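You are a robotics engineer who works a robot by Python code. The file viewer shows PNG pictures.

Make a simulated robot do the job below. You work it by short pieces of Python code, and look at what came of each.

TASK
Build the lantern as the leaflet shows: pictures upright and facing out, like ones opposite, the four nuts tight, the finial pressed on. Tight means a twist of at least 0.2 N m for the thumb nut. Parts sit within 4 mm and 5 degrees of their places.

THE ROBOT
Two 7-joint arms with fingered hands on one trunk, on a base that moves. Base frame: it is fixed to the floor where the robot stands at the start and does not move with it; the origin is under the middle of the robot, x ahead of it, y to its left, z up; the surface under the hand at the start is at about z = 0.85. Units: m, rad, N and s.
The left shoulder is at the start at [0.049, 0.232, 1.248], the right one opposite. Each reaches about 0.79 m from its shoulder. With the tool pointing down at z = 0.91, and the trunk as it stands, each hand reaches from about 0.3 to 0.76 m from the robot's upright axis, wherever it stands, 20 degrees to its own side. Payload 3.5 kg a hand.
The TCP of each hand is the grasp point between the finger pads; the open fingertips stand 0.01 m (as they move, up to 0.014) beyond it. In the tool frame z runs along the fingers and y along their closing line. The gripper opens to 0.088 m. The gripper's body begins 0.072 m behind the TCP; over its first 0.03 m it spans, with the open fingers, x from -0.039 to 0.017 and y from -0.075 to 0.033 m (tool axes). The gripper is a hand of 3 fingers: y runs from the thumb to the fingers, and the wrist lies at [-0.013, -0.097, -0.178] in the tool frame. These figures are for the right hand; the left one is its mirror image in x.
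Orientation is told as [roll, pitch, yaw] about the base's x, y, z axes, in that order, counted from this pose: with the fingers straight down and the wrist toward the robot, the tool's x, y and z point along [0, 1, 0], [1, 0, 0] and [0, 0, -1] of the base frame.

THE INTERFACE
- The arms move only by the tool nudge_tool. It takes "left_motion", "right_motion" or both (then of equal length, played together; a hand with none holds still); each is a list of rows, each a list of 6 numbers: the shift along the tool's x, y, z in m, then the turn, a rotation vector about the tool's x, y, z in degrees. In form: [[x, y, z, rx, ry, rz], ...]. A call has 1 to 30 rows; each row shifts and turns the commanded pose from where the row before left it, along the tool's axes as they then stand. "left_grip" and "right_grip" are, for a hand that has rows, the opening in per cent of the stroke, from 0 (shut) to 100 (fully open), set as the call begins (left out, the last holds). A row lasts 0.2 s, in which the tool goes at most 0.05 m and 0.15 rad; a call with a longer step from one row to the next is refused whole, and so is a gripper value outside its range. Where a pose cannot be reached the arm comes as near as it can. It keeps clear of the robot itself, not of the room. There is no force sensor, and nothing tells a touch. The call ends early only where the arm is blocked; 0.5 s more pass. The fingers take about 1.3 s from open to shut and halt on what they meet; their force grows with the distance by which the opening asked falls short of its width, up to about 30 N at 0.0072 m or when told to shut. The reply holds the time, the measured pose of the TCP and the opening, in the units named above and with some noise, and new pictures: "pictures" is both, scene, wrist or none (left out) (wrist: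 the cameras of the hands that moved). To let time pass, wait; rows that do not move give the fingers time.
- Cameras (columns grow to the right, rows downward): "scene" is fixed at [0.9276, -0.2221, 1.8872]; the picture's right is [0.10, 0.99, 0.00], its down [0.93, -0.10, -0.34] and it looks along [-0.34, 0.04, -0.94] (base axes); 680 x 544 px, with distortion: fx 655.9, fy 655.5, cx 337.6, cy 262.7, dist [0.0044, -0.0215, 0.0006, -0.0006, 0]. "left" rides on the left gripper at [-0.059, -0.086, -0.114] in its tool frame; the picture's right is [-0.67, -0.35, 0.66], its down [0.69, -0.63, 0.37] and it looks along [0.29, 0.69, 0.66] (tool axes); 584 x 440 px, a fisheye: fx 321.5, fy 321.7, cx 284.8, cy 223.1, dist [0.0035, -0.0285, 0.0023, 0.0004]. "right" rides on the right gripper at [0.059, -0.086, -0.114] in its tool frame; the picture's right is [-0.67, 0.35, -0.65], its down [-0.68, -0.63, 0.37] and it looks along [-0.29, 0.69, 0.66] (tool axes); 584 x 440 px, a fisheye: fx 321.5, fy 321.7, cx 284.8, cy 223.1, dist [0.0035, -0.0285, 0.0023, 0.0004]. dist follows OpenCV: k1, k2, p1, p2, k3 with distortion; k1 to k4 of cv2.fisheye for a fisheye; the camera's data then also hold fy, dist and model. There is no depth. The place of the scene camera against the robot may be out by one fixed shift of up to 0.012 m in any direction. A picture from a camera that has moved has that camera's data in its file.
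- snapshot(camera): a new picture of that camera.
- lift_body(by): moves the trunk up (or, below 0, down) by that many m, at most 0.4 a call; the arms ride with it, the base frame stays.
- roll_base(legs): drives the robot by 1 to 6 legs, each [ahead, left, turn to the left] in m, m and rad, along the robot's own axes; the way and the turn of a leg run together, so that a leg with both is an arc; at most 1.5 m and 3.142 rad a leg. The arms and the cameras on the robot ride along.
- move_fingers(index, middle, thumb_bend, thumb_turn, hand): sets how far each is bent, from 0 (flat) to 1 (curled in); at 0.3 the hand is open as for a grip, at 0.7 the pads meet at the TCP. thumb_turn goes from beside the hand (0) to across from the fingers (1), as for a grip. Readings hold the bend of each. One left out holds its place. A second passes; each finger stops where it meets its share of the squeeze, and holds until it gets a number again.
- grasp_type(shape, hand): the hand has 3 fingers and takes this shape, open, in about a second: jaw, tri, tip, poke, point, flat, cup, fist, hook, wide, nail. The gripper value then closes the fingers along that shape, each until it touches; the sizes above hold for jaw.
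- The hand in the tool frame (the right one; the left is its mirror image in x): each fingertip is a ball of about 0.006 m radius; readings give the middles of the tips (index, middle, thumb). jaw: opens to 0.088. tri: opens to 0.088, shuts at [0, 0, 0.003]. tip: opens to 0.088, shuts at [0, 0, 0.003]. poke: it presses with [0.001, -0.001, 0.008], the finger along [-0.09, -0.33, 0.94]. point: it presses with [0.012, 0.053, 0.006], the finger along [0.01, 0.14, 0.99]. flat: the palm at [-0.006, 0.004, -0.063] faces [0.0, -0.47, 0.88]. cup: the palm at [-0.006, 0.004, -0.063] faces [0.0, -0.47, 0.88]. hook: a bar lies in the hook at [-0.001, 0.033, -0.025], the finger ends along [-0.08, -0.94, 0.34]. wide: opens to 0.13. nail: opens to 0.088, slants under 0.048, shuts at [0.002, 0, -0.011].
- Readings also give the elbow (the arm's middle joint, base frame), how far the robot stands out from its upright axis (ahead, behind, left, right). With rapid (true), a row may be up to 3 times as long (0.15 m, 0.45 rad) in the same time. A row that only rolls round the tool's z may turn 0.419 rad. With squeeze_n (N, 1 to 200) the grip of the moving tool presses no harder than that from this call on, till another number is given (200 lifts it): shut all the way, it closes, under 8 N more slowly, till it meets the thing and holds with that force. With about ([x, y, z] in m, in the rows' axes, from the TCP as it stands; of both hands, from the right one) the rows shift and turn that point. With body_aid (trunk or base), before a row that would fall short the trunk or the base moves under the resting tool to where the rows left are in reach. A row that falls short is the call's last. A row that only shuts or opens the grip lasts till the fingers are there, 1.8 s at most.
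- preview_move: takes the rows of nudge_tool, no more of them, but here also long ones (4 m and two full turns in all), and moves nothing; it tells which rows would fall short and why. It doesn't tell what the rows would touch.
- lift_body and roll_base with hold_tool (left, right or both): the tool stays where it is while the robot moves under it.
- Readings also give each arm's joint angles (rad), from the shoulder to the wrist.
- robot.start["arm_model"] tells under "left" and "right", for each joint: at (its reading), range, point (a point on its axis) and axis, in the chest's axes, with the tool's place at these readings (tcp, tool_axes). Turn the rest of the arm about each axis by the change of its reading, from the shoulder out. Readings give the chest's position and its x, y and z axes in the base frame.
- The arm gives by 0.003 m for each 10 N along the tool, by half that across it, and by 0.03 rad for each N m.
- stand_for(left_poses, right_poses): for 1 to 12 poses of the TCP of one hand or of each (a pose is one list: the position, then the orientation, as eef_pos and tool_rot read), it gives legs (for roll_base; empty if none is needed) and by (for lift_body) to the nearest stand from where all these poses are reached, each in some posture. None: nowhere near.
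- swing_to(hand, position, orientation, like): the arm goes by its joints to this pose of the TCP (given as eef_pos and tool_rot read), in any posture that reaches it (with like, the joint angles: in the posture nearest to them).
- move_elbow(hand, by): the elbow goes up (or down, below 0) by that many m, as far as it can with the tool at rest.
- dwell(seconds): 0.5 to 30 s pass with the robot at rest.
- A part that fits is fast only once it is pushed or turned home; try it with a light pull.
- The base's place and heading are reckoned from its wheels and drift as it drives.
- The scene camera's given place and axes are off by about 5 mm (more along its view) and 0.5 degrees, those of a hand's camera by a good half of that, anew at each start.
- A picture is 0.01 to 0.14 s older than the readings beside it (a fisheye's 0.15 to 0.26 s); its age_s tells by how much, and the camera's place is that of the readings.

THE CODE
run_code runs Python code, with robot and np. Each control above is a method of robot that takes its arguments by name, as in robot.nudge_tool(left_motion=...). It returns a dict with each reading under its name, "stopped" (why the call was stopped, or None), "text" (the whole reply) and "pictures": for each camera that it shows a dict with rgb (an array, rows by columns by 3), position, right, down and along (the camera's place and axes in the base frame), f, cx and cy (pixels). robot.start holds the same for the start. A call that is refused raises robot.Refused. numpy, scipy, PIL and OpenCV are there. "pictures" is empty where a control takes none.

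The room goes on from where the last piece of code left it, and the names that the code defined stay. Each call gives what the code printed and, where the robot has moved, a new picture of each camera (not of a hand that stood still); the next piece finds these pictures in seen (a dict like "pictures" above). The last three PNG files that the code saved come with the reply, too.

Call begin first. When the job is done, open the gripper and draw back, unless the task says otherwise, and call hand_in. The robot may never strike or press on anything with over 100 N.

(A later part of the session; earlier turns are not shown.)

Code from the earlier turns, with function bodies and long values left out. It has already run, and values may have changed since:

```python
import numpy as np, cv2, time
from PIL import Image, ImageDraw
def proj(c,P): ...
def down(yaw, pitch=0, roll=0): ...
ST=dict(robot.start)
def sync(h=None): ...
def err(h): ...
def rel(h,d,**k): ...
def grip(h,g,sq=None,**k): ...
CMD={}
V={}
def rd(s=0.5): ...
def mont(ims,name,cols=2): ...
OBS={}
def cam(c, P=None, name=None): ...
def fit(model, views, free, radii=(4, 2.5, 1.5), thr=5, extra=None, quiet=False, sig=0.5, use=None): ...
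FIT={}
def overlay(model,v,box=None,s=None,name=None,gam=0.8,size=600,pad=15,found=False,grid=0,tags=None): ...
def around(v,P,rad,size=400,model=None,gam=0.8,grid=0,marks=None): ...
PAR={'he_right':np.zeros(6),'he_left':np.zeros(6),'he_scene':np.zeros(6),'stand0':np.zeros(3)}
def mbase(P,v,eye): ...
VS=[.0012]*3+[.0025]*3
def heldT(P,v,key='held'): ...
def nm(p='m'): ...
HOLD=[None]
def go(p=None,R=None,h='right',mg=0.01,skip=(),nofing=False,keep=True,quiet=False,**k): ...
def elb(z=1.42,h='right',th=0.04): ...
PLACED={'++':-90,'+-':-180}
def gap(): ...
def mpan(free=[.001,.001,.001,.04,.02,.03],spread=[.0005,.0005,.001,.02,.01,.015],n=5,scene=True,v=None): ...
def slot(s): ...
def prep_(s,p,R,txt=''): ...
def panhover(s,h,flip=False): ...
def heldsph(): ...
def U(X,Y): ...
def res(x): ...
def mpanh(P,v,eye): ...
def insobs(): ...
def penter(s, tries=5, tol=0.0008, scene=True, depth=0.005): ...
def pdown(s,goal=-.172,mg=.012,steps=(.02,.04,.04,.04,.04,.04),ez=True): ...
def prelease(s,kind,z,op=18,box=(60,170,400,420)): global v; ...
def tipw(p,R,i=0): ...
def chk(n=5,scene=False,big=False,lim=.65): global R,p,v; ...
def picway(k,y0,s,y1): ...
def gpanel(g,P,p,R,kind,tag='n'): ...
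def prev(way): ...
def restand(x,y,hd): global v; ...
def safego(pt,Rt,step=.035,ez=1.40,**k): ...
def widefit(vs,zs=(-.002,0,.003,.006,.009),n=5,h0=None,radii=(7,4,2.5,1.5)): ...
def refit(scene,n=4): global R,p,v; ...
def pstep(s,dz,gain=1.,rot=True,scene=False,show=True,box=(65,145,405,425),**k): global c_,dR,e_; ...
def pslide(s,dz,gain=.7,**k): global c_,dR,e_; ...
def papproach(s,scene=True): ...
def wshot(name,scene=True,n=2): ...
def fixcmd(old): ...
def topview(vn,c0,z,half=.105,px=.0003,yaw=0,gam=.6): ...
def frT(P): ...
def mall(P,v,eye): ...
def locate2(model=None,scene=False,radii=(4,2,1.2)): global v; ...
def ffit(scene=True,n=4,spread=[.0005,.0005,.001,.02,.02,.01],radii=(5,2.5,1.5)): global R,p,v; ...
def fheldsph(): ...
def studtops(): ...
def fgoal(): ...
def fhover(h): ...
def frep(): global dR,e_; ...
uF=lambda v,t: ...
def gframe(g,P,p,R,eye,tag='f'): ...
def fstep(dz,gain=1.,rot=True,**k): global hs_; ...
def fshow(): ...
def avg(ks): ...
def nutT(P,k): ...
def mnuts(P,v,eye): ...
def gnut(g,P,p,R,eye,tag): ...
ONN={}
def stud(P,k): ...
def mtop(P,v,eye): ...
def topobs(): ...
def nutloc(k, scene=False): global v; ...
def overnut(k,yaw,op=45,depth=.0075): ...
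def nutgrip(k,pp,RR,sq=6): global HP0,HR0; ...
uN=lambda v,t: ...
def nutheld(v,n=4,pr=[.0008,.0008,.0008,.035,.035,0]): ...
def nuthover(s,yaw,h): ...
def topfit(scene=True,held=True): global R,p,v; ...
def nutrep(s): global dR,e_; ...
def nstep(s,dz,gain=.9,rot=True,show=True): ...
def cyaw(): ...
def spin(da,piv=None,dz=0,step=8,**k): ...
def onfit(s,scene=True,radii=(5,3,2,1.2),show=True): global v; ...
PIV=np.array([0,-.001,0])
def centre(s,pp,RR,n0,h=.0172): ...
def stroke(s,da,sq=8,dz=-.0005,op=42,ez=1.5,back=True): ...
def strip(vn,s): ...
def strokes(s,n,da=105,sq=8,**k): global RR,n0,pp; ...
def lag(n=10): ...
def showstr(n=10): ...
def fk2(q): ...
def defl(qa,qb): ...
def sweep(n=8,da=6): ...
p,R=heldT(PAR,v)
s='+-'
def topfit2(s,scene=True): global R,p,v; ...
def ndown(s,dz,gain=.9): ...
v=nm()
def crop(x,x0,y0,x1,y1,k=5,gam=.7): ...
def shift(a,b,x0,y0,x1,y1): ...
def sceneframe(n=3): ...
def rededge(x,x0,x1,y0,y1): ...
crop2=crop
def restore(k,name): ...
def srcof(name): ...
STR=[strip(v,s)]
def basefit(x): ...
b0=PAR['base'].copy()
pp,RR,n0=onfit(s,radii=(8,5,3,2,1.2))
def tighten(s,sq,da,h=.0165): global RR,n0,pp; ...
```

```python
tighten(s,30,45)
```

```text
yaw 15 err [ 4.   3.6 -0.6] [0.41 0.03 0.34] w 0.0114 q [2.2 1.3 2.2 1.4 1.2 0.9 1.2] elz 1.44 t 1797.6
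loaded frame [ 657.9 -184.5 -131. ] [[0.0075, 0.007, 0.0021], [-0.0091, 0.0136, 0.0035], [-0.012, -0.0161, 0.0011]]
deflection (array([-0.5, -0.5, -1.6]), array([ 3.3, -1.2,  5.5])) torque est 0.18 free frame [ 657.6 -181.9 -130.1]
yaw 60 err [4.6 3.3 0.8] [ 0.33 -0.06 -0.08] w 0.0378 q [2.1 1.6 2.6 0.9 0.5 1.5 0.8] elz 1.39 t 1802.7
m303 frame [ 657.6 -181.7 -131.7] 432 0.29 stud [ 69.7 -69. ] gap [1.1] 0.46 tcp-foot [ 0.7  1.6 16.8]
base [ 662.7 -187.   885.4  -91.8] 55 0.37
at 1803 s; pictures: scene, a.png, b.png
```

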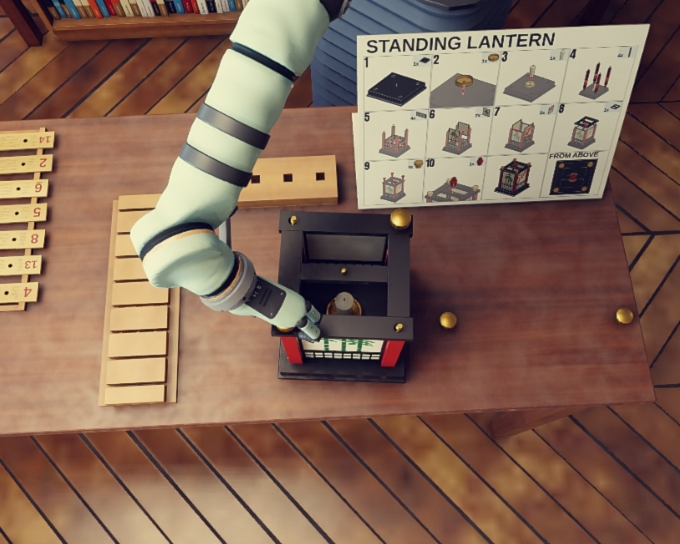

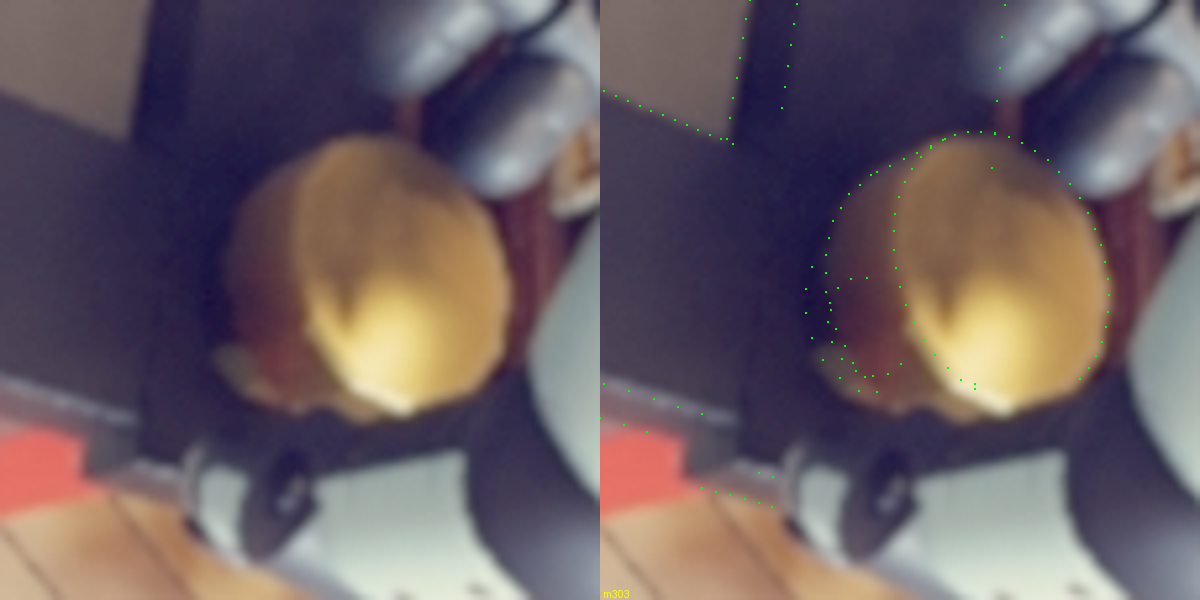

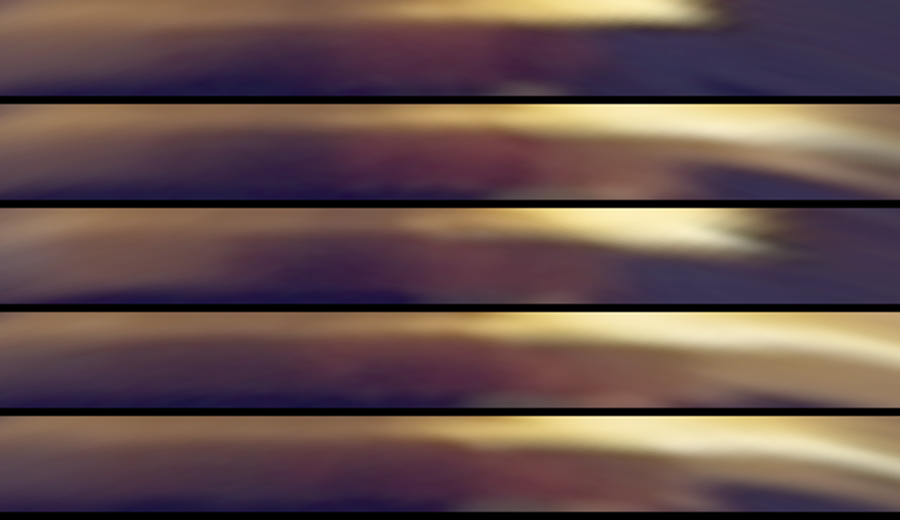

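```python
rel('right',(0,0,.04),v=.008); sync(); 
PAR['base']=np.r_[PAR['fr'][0]+.0005,PAR['fr'][1],b0[2],PAR['fr'][5]]
v=nm(); wshot(v,scene=True); vs=[v,v+'s']
safego(np.array([.70,-.16,1.17]),down(75),step=.05,ez=1.33); v=nm(); wshot(v,scene=True); vs+=[v,v+'s']
safego(np.array([.69,-.05,1.17]),down(75),step=.06,ez=1.33); v=nm(); wshot(v,scene=True); vs+=[v,v+'s']
fr={'fr':[.001,.001,0,0,0,.008]}; fr.update({'v_'+x:VS for x in vs if not x.endswith('s')}); fr.update({'st'+k:[.001,.001,0] for k in PLACED if k not in ONN})
fit(mtop,vs,fr,radii=(6,3,2,1.2),quiet=True,use=lambda v,t:t[:2]=='fo' or t[:1]=='S'); print((PAR['fr']*1000).round(1))
for k in PLACED: print(k,stud(PAR,k).round(4),(PAR['st'+k]*1000).round(1))
topobs(); print(list(OBS))
overlay(mall,vs[-1],[250,180,450,400],size=800).save('a.png')
```

```text
r at [ 0.7192 -0.2556  1.1463] [ 0.2 -0.6 60. ] err [4.  3.  2.6] [ 0.3  0.1 -0. ] w 0.0378 t 1804.7
r at [ 0.6993 -0.1603  1.1676] [ 0.1  0.1 74.9] err [-0.7 -0.3 -2.4] w 0.0378 q [2.4 1.3 2.3 1.1 0.4 1.6 0.6] elz 1.45 (0.139, 'palm', 'frame')
r at [ 0.6905 -0.0506  1.1669] [ 0.1  0.1 74.9] err [ 0.5 -0.6 -3.1] w 0.0378 q [2.4 1.1 2.4 1.4 0.6 1.4 0.7] elz 1.48 (0.145, 'palm', 'nutS-+')
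[ 657.6 -181.9 1077.2    1.7   -2.5 -132.7]
++ [ 0.7354 -0.1205  1.0956] [69.  71.2 18.1]
+- [ 0.7176 -0.2596  1.0951] [ 69.7 -69.   17.9]
-+ [ 0.5963 -0.1021  1.0954] [-71.3  71.1  18.2]
-- [ 0.5794 -0.2414  1.0948] [-69.6 -69.2  17.9]
['leaf', 'candle', 'P++', 'rack', 'base', 'P+-', 'P-+', 'P--', 'I+xL', 'I+yL', 'I-xL', 'I-yL', 'I+xP', 'I-xP', 'I+yP', 'I-yP', 'frame', 'nutb', 'nutd', 'nutS-+', 'nutS+-']
Traceback (most recent call last):
  File "code114", line 17, in mpanh
    for s,(k,z) in INS.items(): b,Rb=baseT(P); Rs=Rb@Rz(SIDE[s[:2]]); gpanel(g,P,b+Rs@np.array([.07,0,z]),Rs,k,tag='s')
                                                                      ~~~~~~^^^^^^^^^^^^^^^^^^^^^^^^^^^^^^^^^^^^^^^^^^^
  File "code168", line 5, in gpanel
    if kind=='L' or tag not in('h','s'): return _gpL(g,P,p,R,kind,tag)
                                                ~~~~^^^^^^^^^^^^^^^^^^
  File "code114", line 5, in gpanel
    _gp(g,P,p,R,kind,tag)
    ~~~^^^^^^^^^^^^^^^^^^
  File "code103", line 30, in gpanel
    hw,ht,Hl,Hp,sw,rw=P['nd']; H=Hl if kind=='L' else Hp; g.at(p,R); g.occ((0,0,H/2),(.0007,hw,H/2))
    ^^^^^^^^^^^^^^^^^
ValueError: not enough values to unpack (expected 6, got 5)
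at 1812 s; pictures: scene, right
```

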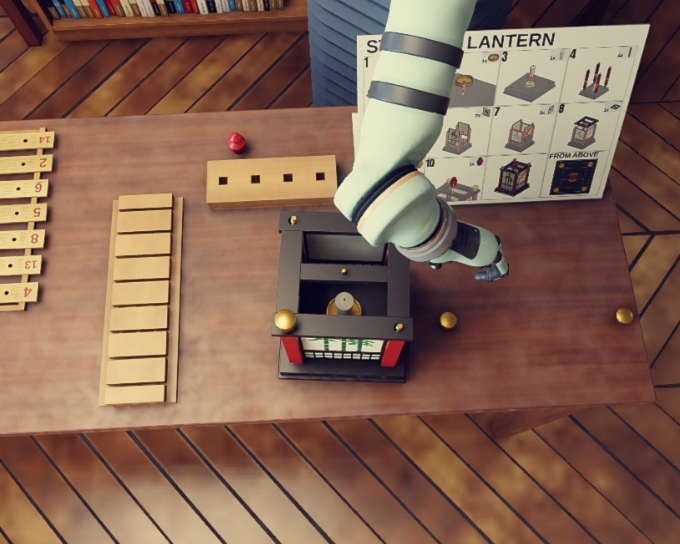

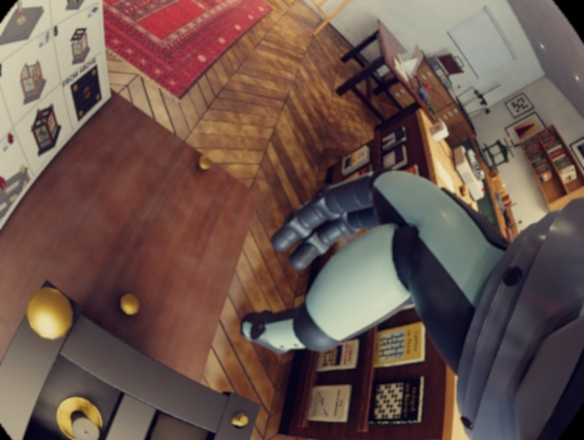

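```python
CMD['right']=(CMD['right'][0]+np.array([0,-.0004,-.003]),CMD['right'][1])
safego(np.array([.68,.12,1.12]),down(60),step=.06,ez=1.30)
safego(np.array([.695,.26,1.0]),down(60),step=.06,ez=1.25)
pp,RR=overnut('d',60,depth=.007)
mont([around(v,PAR['nd'][:3]+[0,0,.01],.035,size=600,gam=.6,model=m_) for m_ in(None,mtop)],'a.png',cols=2)
```

```text
r at [0.6802 0.1202 1.1183] [-0.1  0.2 60. ] err [ 0.2  0.2 -1.7] w 0.0378 q [2.  0.4 2.2 1.6 1.4 1.5 0.9] elz 1.39 (9, '', '')
r at [0.696  0.2585 1.0013] [-0.1  0.2 60. ] err [ 1.  -1.5  1.3] w 0.0378 q [1.6 0.2 2.2 1.1 1.8 1.3 1.4] elz 1.26 (0.083, 'upper', 'leaf')
r at [0.6982 0.2646 0.8974] [-0.1  0.2 60. ] err [ 0.1 -1.1  0.4] w 0.0384 q [1.4 0.3 2.4 0.9 1.9 1.  1.4] elz 1.21 (0.048, 'upper', 'leaf')
m307 seen-cmd [ 1.  -1.6 -0.2] 43 0.31
r at [0.6966 0.2639 0.8669] [-0.1  0.3 60. ] err [-0.5 -3.2 -0.2] w 0.0384 q [1.3 0.3 2.4 0.7 1.9 0.9 1.5] elz 1.19 (0.033, 'upper', 'leaf')
m308 seen-cmd [ 1.9 -2.  -1.6] 35 0.31
off [ 0.9 -0.5 -1.4]
m309 seen-cmd [ 0.5 -2.4 -0.3] 30 0.34
off [-1.2 -0.5  1. ]
[array([ 4.4, 26.3, 13.9]), array([18.9, 17.7, 14.1]), array([-14.1, -24.4,  14.9])]
at 1827 s; pictures: scene, right, a.png
```

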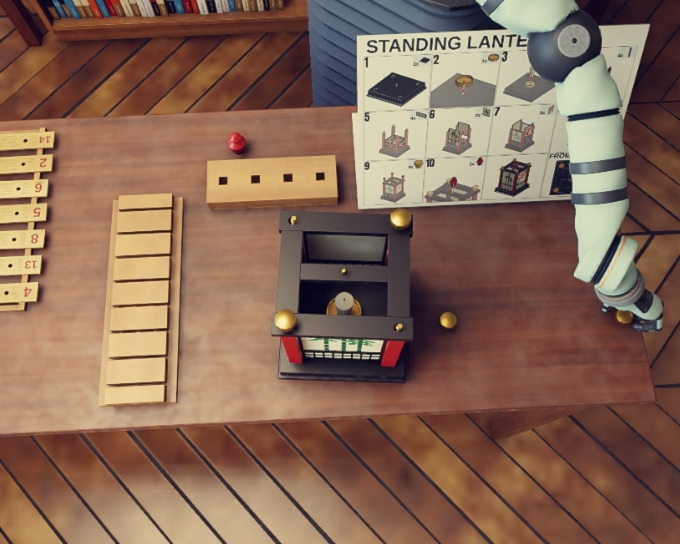

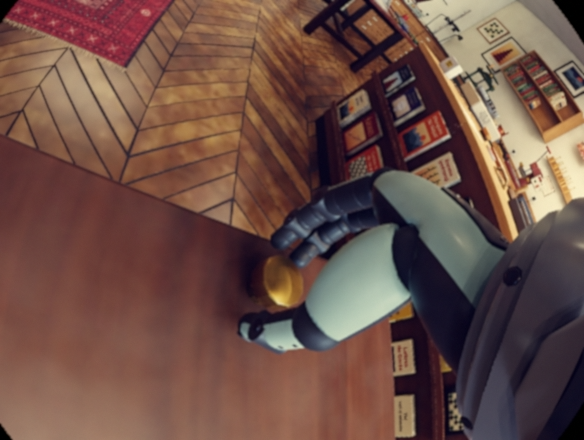

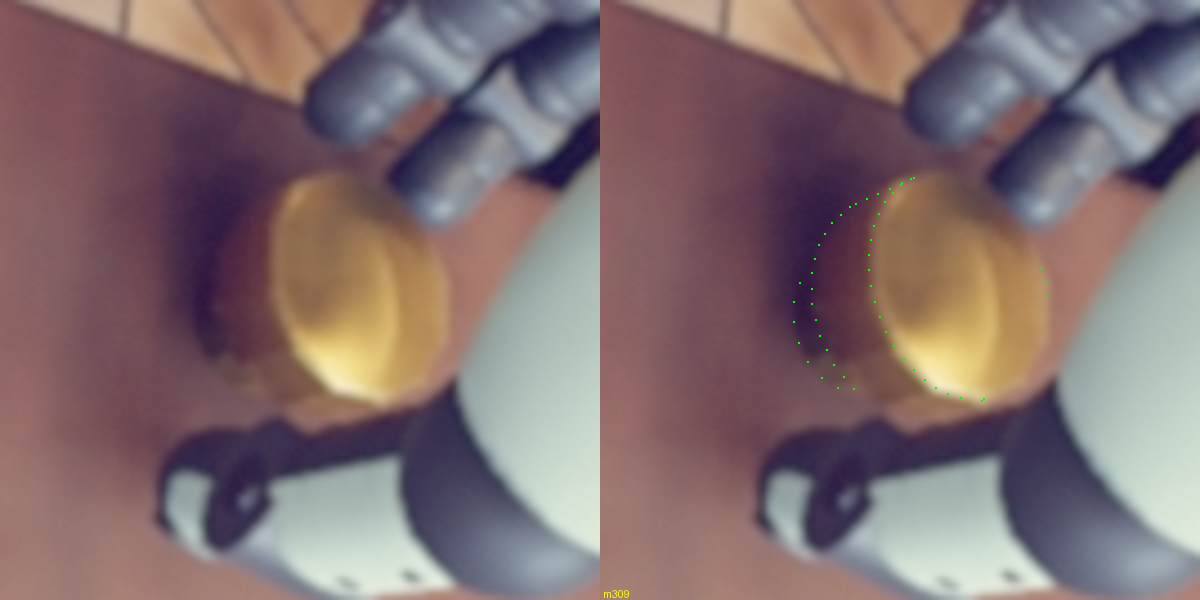

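```python
nutgrip('d',pp,RR); print(PAR['held'])
safego(np.array([.69,.25,1.0]),down(60),step=.05,ez=1.22)
print(ST['right_fingertips'])
safego(np.array([.69,.12,1.15]),down(70),step=.06,ez=1.30)
s='++'
pt,Rt=nuthover(s,90,.012)
safego(pt+[0,0,.03],Rt,step=.06,ez=1.36)
go(pt,Rt,v=.008)
topfit2(s)
```

```text
r at [0.6961 0.2655 0.8679] [-0.1  0.2 60. ] err [-0.3 -2.1 -0.4] [-0.2 -0.   0. ] w 0.0186 t 1828.5
0.0179 [[0.0079, 0.0133, 0.0037], [-0.0086, 0.0165, 0.0026], [0.0, -0.0186, 0.002]]
0.0179
[-0.0008  0.001   0.0045  0.      0.      0.    ]
r at [0.6892 0.2491 1.0003] [-0.1  0.2 60. ] err [-0.8 -0.9  0.3] w 0.0179 q [1.7 0.2 2.3 1.2 1.8 1.2 1.3] elz 1.28 (0.096, 'upper', 'leaf')
[[0.0079, 0.0133, 0.0037], [-0.0086, 0.0165, 0.0026], [0.0, -0.0186, 0.002]]
r at [0.6907 0.1195 1.152 ] [-0.4  0.2 69.9] err [ 0.7 -0.5  2. ] w 0.017 q [1.9 0.4 2.1 1.4 1.3 1.8 0.8] elz 1.38 (0.137, 'upper', 'leaf')
r at [ 0.7344 -0.1234  1.1546] [-0.3  0.6 89.7] err [-0.2 -1.9 -0.5] w 0.0166 q [1.8 1.2 2.3 0.8 0.7 2.2 0.2] elz 1.37 (0.122, 'palm', 'P++')
r at [ 0.7348 -0.1257  1.1245] [-0.3  0.6 89.7] err [ 0.2 -4.2 -0.6] w 0.0166 q [1.6 1.1 2.3 0.8 0.8 2.2 0.2] elz 1.34 (0.092, 'palm', 'P++')
m310 frame [ 657.7 -181.6 -128.9] 346 0.26 st [69.  71.2 18.1]
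held 0.42 [-2.  -1.4  4.9 -8.8 -4.7  0. ]
foot-stud [ 0.5 -6.5 12.9] tilt [ 0.1 -0.3 -0. ]
at 1846 s; pictures: scene, right, a.png
```

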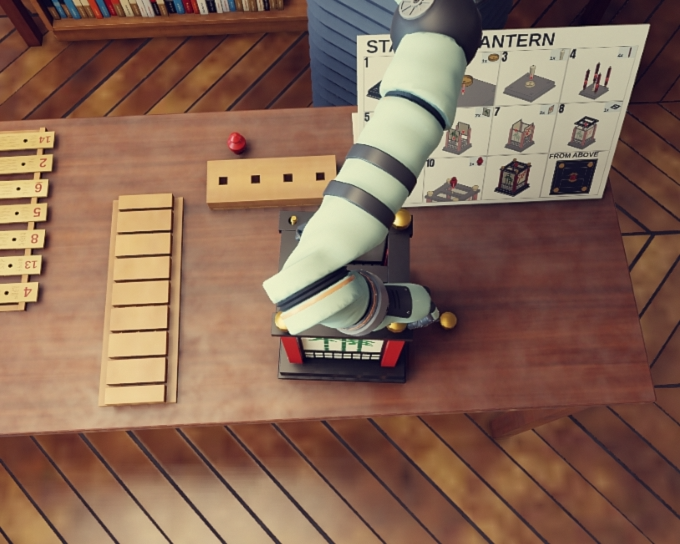

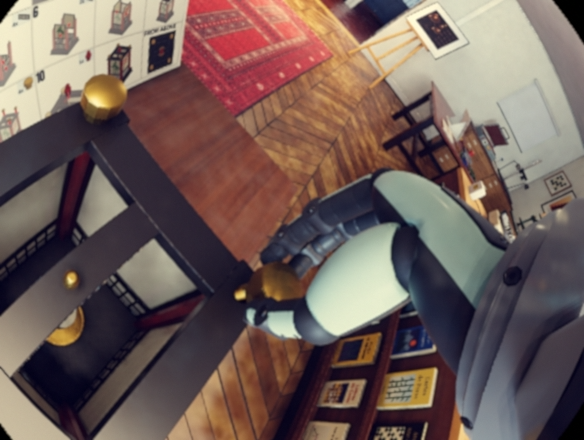

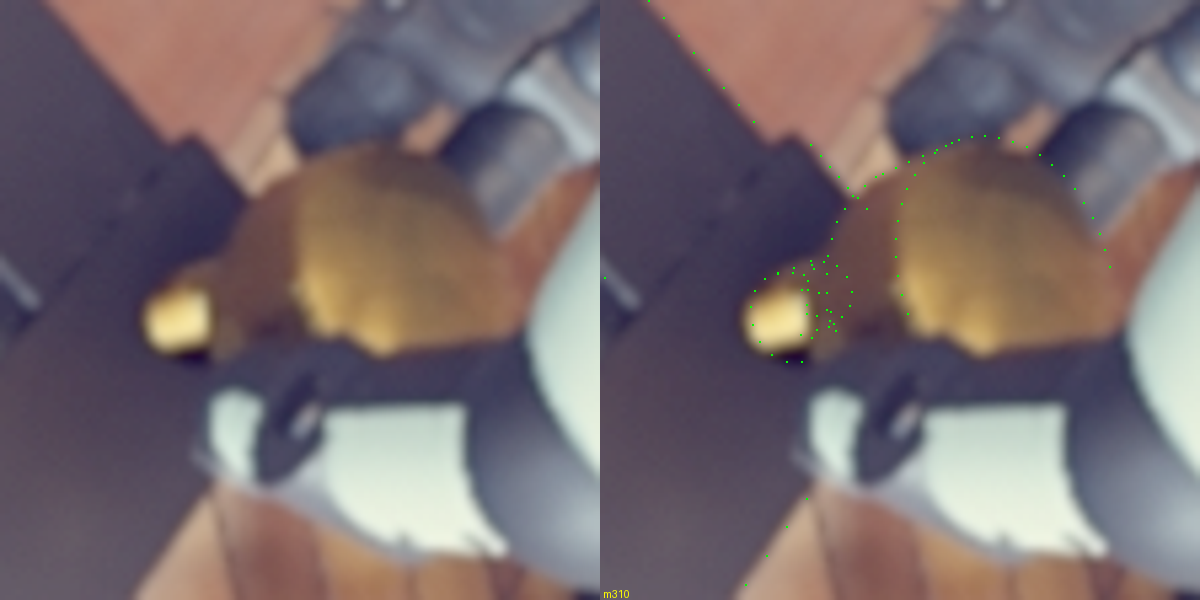

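```python
def topfit2(s,scene=True,st=True):
    global v,p,R
    v=nm(); wshot(v,scene=scene,n=2); vs=[v]+[v+'s']*scene
    V[v]['polys']=V[v]['polys']+[[(243,250),(310,250),(310,315),(243,315)]]
    fit(mtop,vs,{'fr':[.001,.001,0,0,0,.008],'v_'+v:VS},radii=(6,4,2,1.2),quiet=True,use=lambda v,t:t[:2]=='fo')
    print(v,'frame',(PAR['fr'][[0,1,5]]*1000).round(1),len(FIT[v][1]),np.median(np.abs(FIT[v][1])).round(2),'scene-only',sceneframe(1))
    PAR['held'][3:]=0; PAR['held'][:2]=[-.0018,-.0003]
    nutheld(v,pr=[.0004,.0002,.001,.003,.003,0]); p,R=heldT(PAR,v); nutrep(s)
    mont([around(x,p+[0,0,.005],.03,size=500,gam=.6,model=m_) for x in (v,v+'s') for m_ in(None,mtop)],'a.png',cols=2)
topfit2(s); ndown(s,-.004); ndown(s,-.003)
```

```text
m311 frame [ 657.7 -181.6 -128.6] 346 0.26 scene-only [ 657.7 -181.6 -128.3]
held 0.44 [ -2.5   0.    6.5  27.5 -13.    0. ]
foot-stud [ 1.3 -5.7 11.3] tilt [-1.9 -0.8 -0. ]
m312 frame [ 657.7 -181.7 -129.5] 374 0.28 scene-only [ 657.7 -181.9 -133.1]
held 0.41 [-2.8 -0.4  6.4  0.2  0.6  0. ]
foot-stud [-0.5 -0.2  8. ] tilt [-0.4 -0.  -0. ]
err [-0.6 -2.2 -0.3] w 0.0166
m313 frame [ 657.7 -181.7 -130. ] 368 0.28 scene-only [ 657.7 -181.8 -131.5]
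held 0.4 [-2.7 -0.4  6.4  0.2  0.4  0. ]
foot-stud [-1.   0.5  6.1] tilt [-0.4 -0.  -0. ]
err [-1.5 -3.   0.7] w 0.0166
at 1852 s; pictures: scene, right, a.png
```

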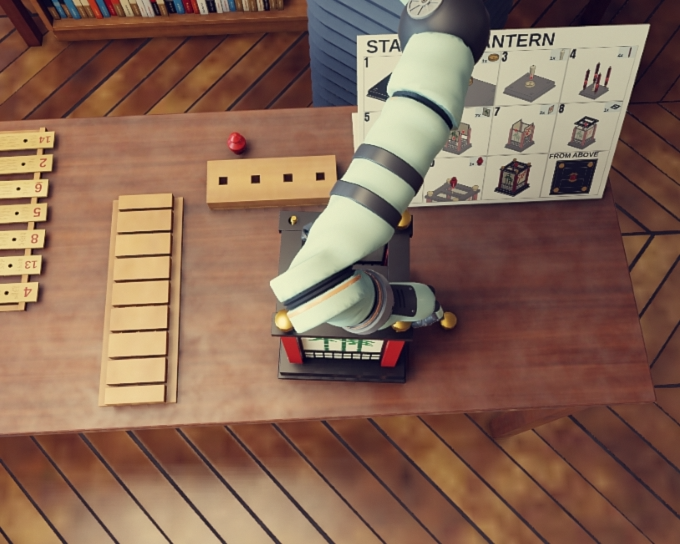

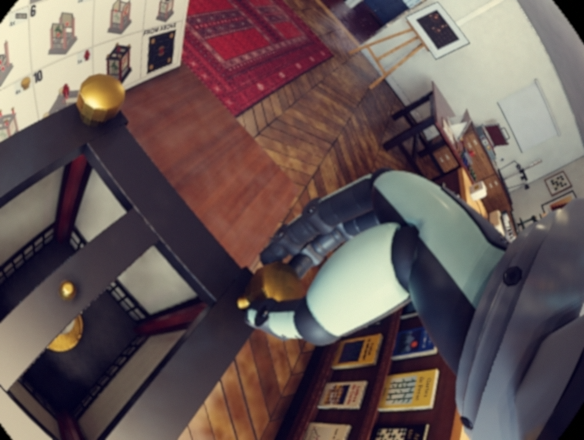

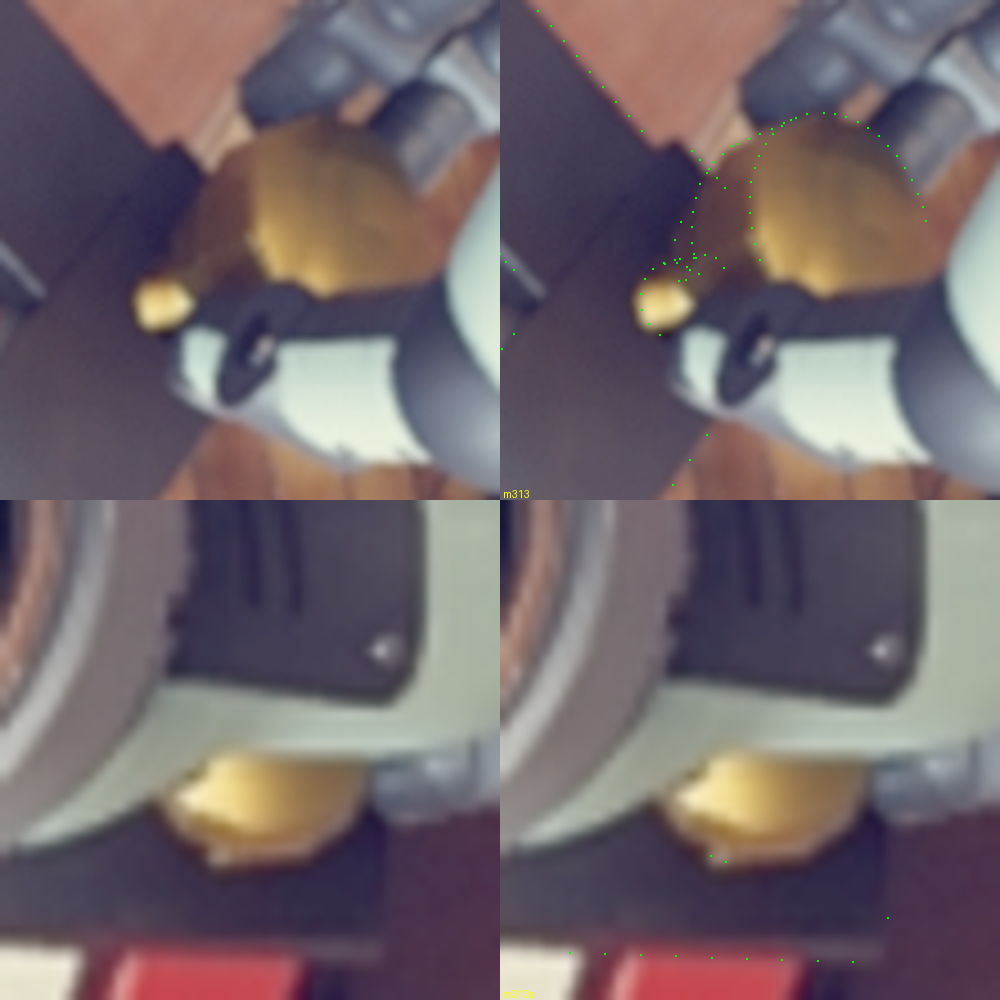

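```python
a_=np.linspace(0,2*np.pi,24,endpoint=False); ring=lambda c,r,z: c+np.c_[r*np.cos(a_),r*np.sin(a_),0*a_+z]
M_=np.r_[ring(p,.0128,.0207),ring(p,.0128,.010)]
c_=cam(v+'s'); uv=proj(c_,M_); uv2=proj(c_,ring(stud(PAR,s),.004,-.007)); x0,y0=np.round(uv.mean(0)).astype(int)-20
im=crop2(v+'s',x0,y0,x0+40,y0+40,20,.6); d_=ImageDraw.Draw(im)
for U,col in((uv,'lime'),(uv2,'red')):
    for u in U: X_=(u-[x0,y0]+.5)*20; d_.ellipse([X_[0]-2,X_[1]-2,X_[0]+2,X_[1]+2],fill=col)
im.save('a.png')
```

```text
at 1852 s; pictures: a.png
```

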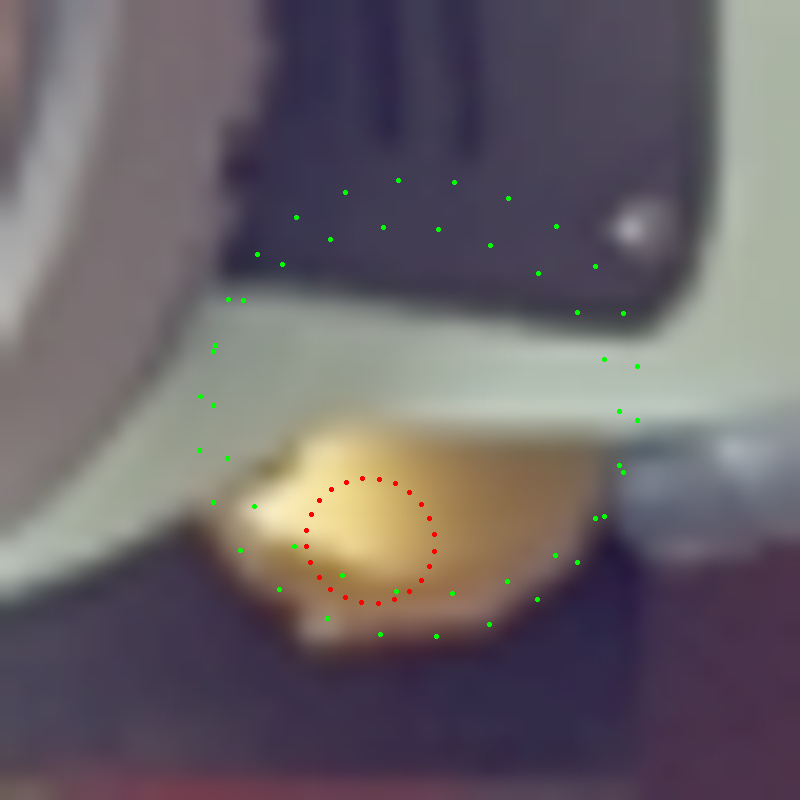

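```python
rel('right',(.0006,.0005,-.004),v=.002,quiet=True); topfit2(s); print(err('right')[0].round(1))
for i in range(3):
    rel('right',(0,0,-.002),v=.002,quiet=True); topfit2(s); print(err('right')[0].round(1),ST['right_eef_pos'])
```

```text
m314 frame [ 657.7 -181.8 -130.7] 359 0.3 scene-only [ 657.7 -181.9 -134.1]
held 0.47 [ -3.    0.    6.7  27.4 -12.8   0. ]
foot-stud [1.4 2.  1.4] tilt [-1.9 -0.7 -0. ]
[-0.  -0.7  1.4]
m315 frame [ 657.6 -181.7 -129.1] 362 0.28 scene-only [ 657.6 -181.9 -132.1]
held 0.43 [-2.4 -0.4  6.3  0.3  0.3  0. ]
foot-stud [ 0.2  1.4 -0.4] tilt [-0.4  0.  -0. ]
[ 0.1 -2.9  1.1] [0.7346, -0.1186, 1.1132]
m316 frame [ 657.6 -181.5 -129.2] 355 0.26 scene-only [ 657.5 -181.5 -129.3]
held 0.41 [-2.7 -0.4  6.3  0.3  0.4  0. ]
foot-stud [ 1.   1.4 -2.8] tilt [-0.3 -0.  -0. ]
[ 1.6 -2.1  1.5] [0.7361, -0.1178, 1.1116]
m317 frame [ 657.3 -181.4 -128.7] 361 0.27 scene-only [ 657.2 -181.5 -130.7]
held 0.4 [ -3.2  -0.4   5.7 -14.3 -10.3   0. ]
foot-stud [ 1.1  1.5 -2.6] tilt [ 0.5 -0.7  0. ]
[-0.9 -1.5  2.1] [0.7336, -0.1172, 1.1102]
at 1858 s; pictures: scene, right, a.png
```

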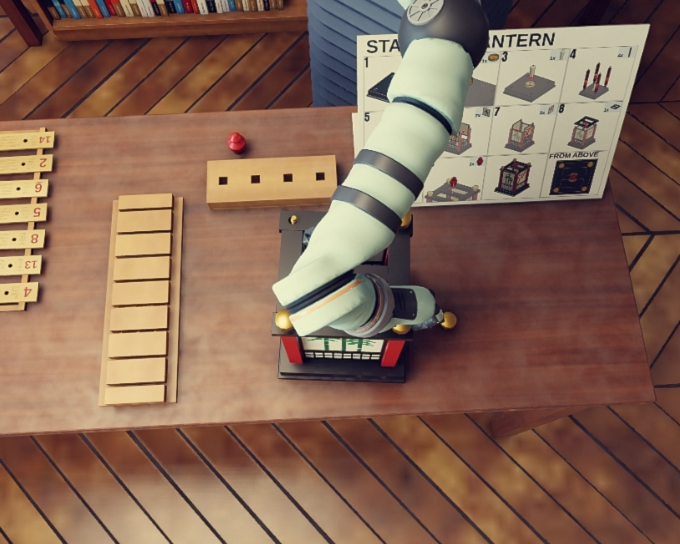

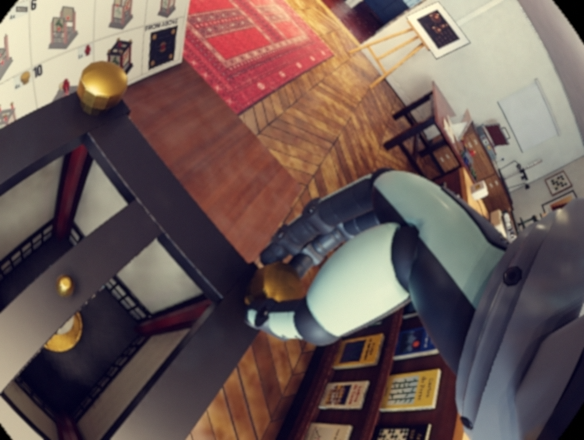

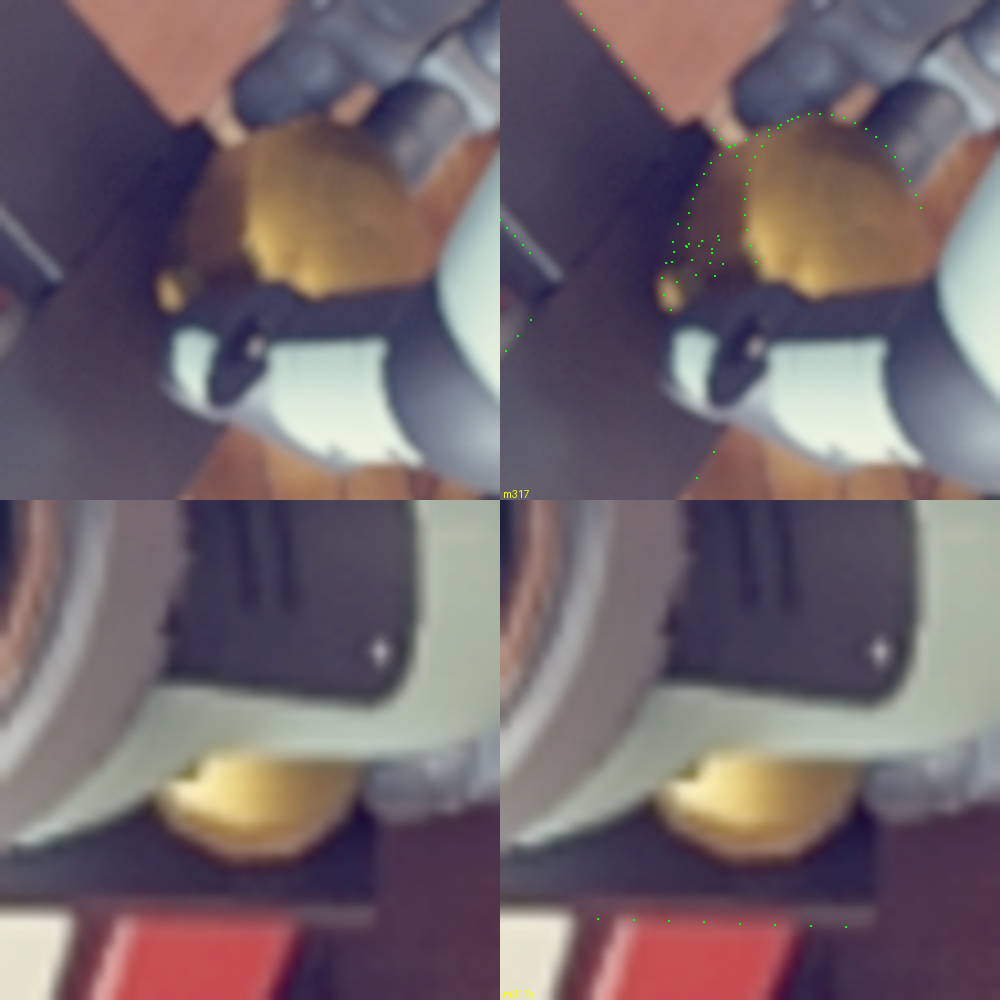

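```python
rel('right',(0,0,-.001),v=.002,quiet=True); print(err('right')[0].round(1))
spin(-55,piv=PIV,dz=-.0002); spin(-55,piv=PIV,dz=-.0002); print(sceneframe(1))
HOLD[0]=None; grip('right',45,quiet=True); ONN[s]=1; PAR['z'+s]=np.array([.0045])
spin(55,piv=PIV); elb(1.42); spin(55,piv=PIV); elb(1.42)
pp,RR,n0=onfit(s,radii=(8,5,3,2,1.2)); STR=[strip(v,s)]
```

```text
[-0.9 -1.1  2.8]
yaw 35 err [-1.1 -0.8  3.1] [-0.19 -0.05 -0.12] w 0.0177 q [1.6 0.7 2.  1.5 1.5 1.8 0.9] elz 1.33 t 1860.2
yaw -20 err [ 0.4 -0.7  3.4] [ 0.15 -0.22 -0.01] w 0.0176 q [1.5 0.4 1.8 1.7 1.6 1.3 2.1] elz 1.26 t 1861.9
[ 655.8 -181.5 -132.9]
yaw 35 err [ 0.8 -1.6  2.6] [-0.02 -0.49  0.28] w 0.0394 q [1.6 0.7 2.  1.5 1.5 1.8 0.9] elz 1.32 t 1866.4
yaw 90 err [ 0.5 -1.6  1.8] [-0.47  0.16  0.17] w 0.0394 q [1.7 1.2 2.4 0.8 0.7 2.  0.3] elz 1.35 t 1869.8
m318 frame [ 657.5 -181.6 -128.2] 352 0.26 stud [68.8 71.3] gap [3.] 0.42 tcp-foot [-1.4  2.3 18.3]
at 1871 s; pictures: scene, right, a.png
```

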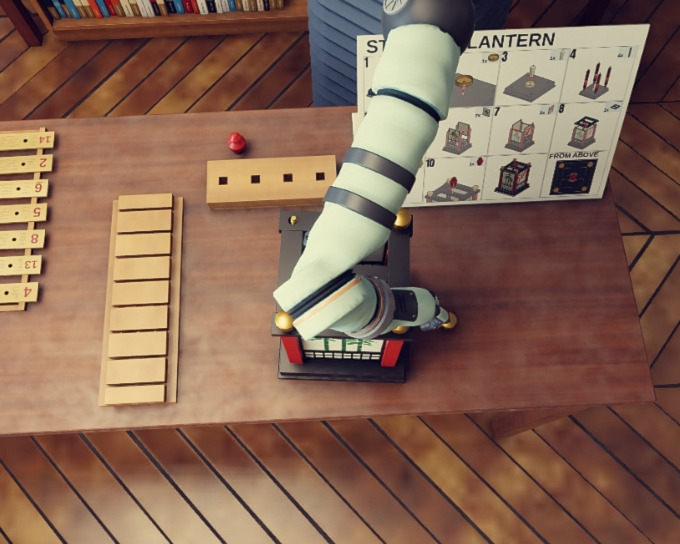

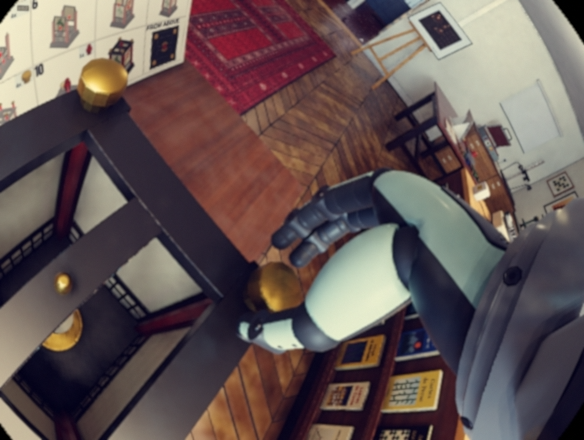

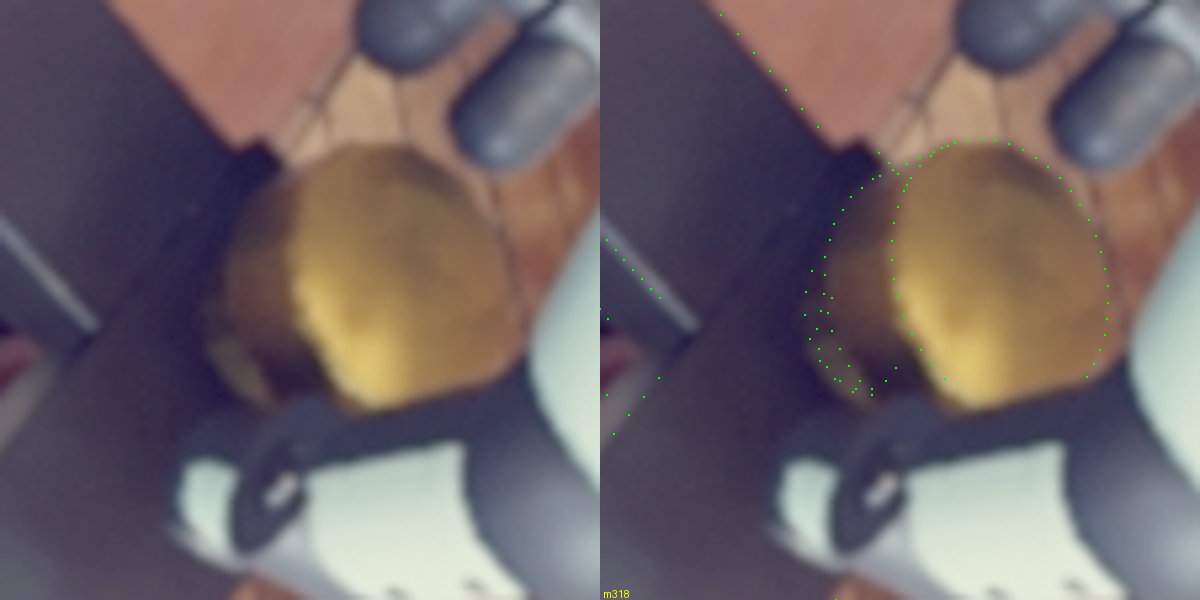

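```python
def strokes(s,n,da=105,sq=8,h=.0168,**k):
    global pp,RR,n0
    for i in range(n):
        centre(s,pp,RR,n0,h); stroke(s,da,sq=sq,**k); pp,RR,n0=onfit(s,radii=(8,5,3,2,1.2)); STR.append(strip(v,s))
    showstr(min(n+1,10))
strokes(s,6,da=100,sq=8,ez=1.38)
```

```text
yaw -10 err [-0.7 -0.1  2.3] [-0.03 -0.1  -0.15] w 0.0182 q [1.6 0.5 1.9 1.7 1.7 1.2 1.9] elz 1.31 t 1876.6
yaw 90 err [ 0.3 -1.7  1.4] [-0.42 -0.01 -0.12] w 0.0351 q [1.6 1.1 2.3 0.8 0.8 2.1 0.2] elz 1.34 t 1882.5
m319 frame [ 657.6 -181.6 -127.4] 360 0.27 stud [68.4 71.2] gap [4.9] 0.4 tcp-foot [ 0.3  0.4 14. ]
yaw -10 err [ 0.6 -1.   1.4] [0.11 0.05 0.13] w 0.0181 q [1.6 0.5 1.9 1.7 1.7 1.3 1.9] elz 1.31 t 1890.1
yaw 90 err [-0.6 -0.7  1. ] [-0.19  0.04 -0.23] w 0.0354 q [1.6 1.1 2.3 0.8 0.8 2.2 0.2] elz 1.33 t 1896.2
m320 frame [ 657.6 -181.5 -127.3] 352 0.28 stud [68.7 71.2] gap [3.9] 0.41 tcp-foot [-0.7  2.1 18.8]
yaw -10 err [-0.3 -0.   3.3] [-0.09 -0.09  0.13] w 0.0187 q [1.6 0.5 1.9 1.7 1.7 1.3 1.9] elz 1.3 t 1902.8
yaw 90 err [-0.8 -1.   1.1] [-0.19 -0.07  0.06] w 0.0374 q [1.6 1.1 2.3 0.8 0.9 2.2 0.2] elz 1.33 t 1908.9
m321 frame [ 657.5 -181.6 -129.4] 358 0.23 stud [68.3 71.4] gap [3.8] 0.38 tcp-foot [ 0.4  0.4 16.5]
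yaw -10 err [-0.3 -0.   0.9] [-0.14 -0.08 -0.1 ] w 0.0208 q [1.6 0.5 2.  1.7 1.7 1.2 1.9] elz 1.32 t 1915.2
yaw 90 err [ 0.7 -2.5  1.2] [-0.24  0.16 -0.  ] w 0.0381 q [1.6 1.1 2.3 0.8 0.8 2.2 0.2] elz 1.33 t 1921.2
m322 frame [ 657.5 -181.5 -128.6] 362 0.23 stud [68.2 71.6] gap [4.1] 0.33 tcp-foot [ 1.2 -0.1 16. ]
yaw -10 err [ 0.2 -0.8  2.1] [-0.   -0.28 -0.27] w 0.0203 q [1.7 0.5 2.  1.7 1.6 1.2 1.9] elz 1.33 t 1928.1
yaw 90 err [ 2.2 -0.8  1.1] [-0.36  0.1  -0.29] w 0.0368 q [1.6 1.1 2.3 0.8 0.8 2.2 0.2] elz 1.33 t 1933.6
m323 frame [ 657.5 -181.4 -129.1] 361 0.28 stud [68.5 71.4] gap [2.5] 0.4 tcp-foot [ 0.1  1.1 18.2]
yaw -10 err [-0.2 -0.5  1.9] [-0.29 -0.23 -0.1 ] w 0.0172 q [1.6 0.5 1.9 1.7 1.7 1.2 1.9] elz 1.3 t 1941.1
yaw 90 err [ 0.6 -1.   1.4] [-0.41  0.16 -0.29] w 0.0354 q [1.6 1.1 2.3 0.8 0.8 2.1 0.2] elz 1.33 t 1947.3
m324 frame [ 657.3 -181.3 -129.1] 360 0.25 stud [68.1 71.6] gap [3.5] 0.36 tcp-foot [ 0.9  1.3 16.8]
at 1949 s; pictures: scene, right, a.png, b.png
```

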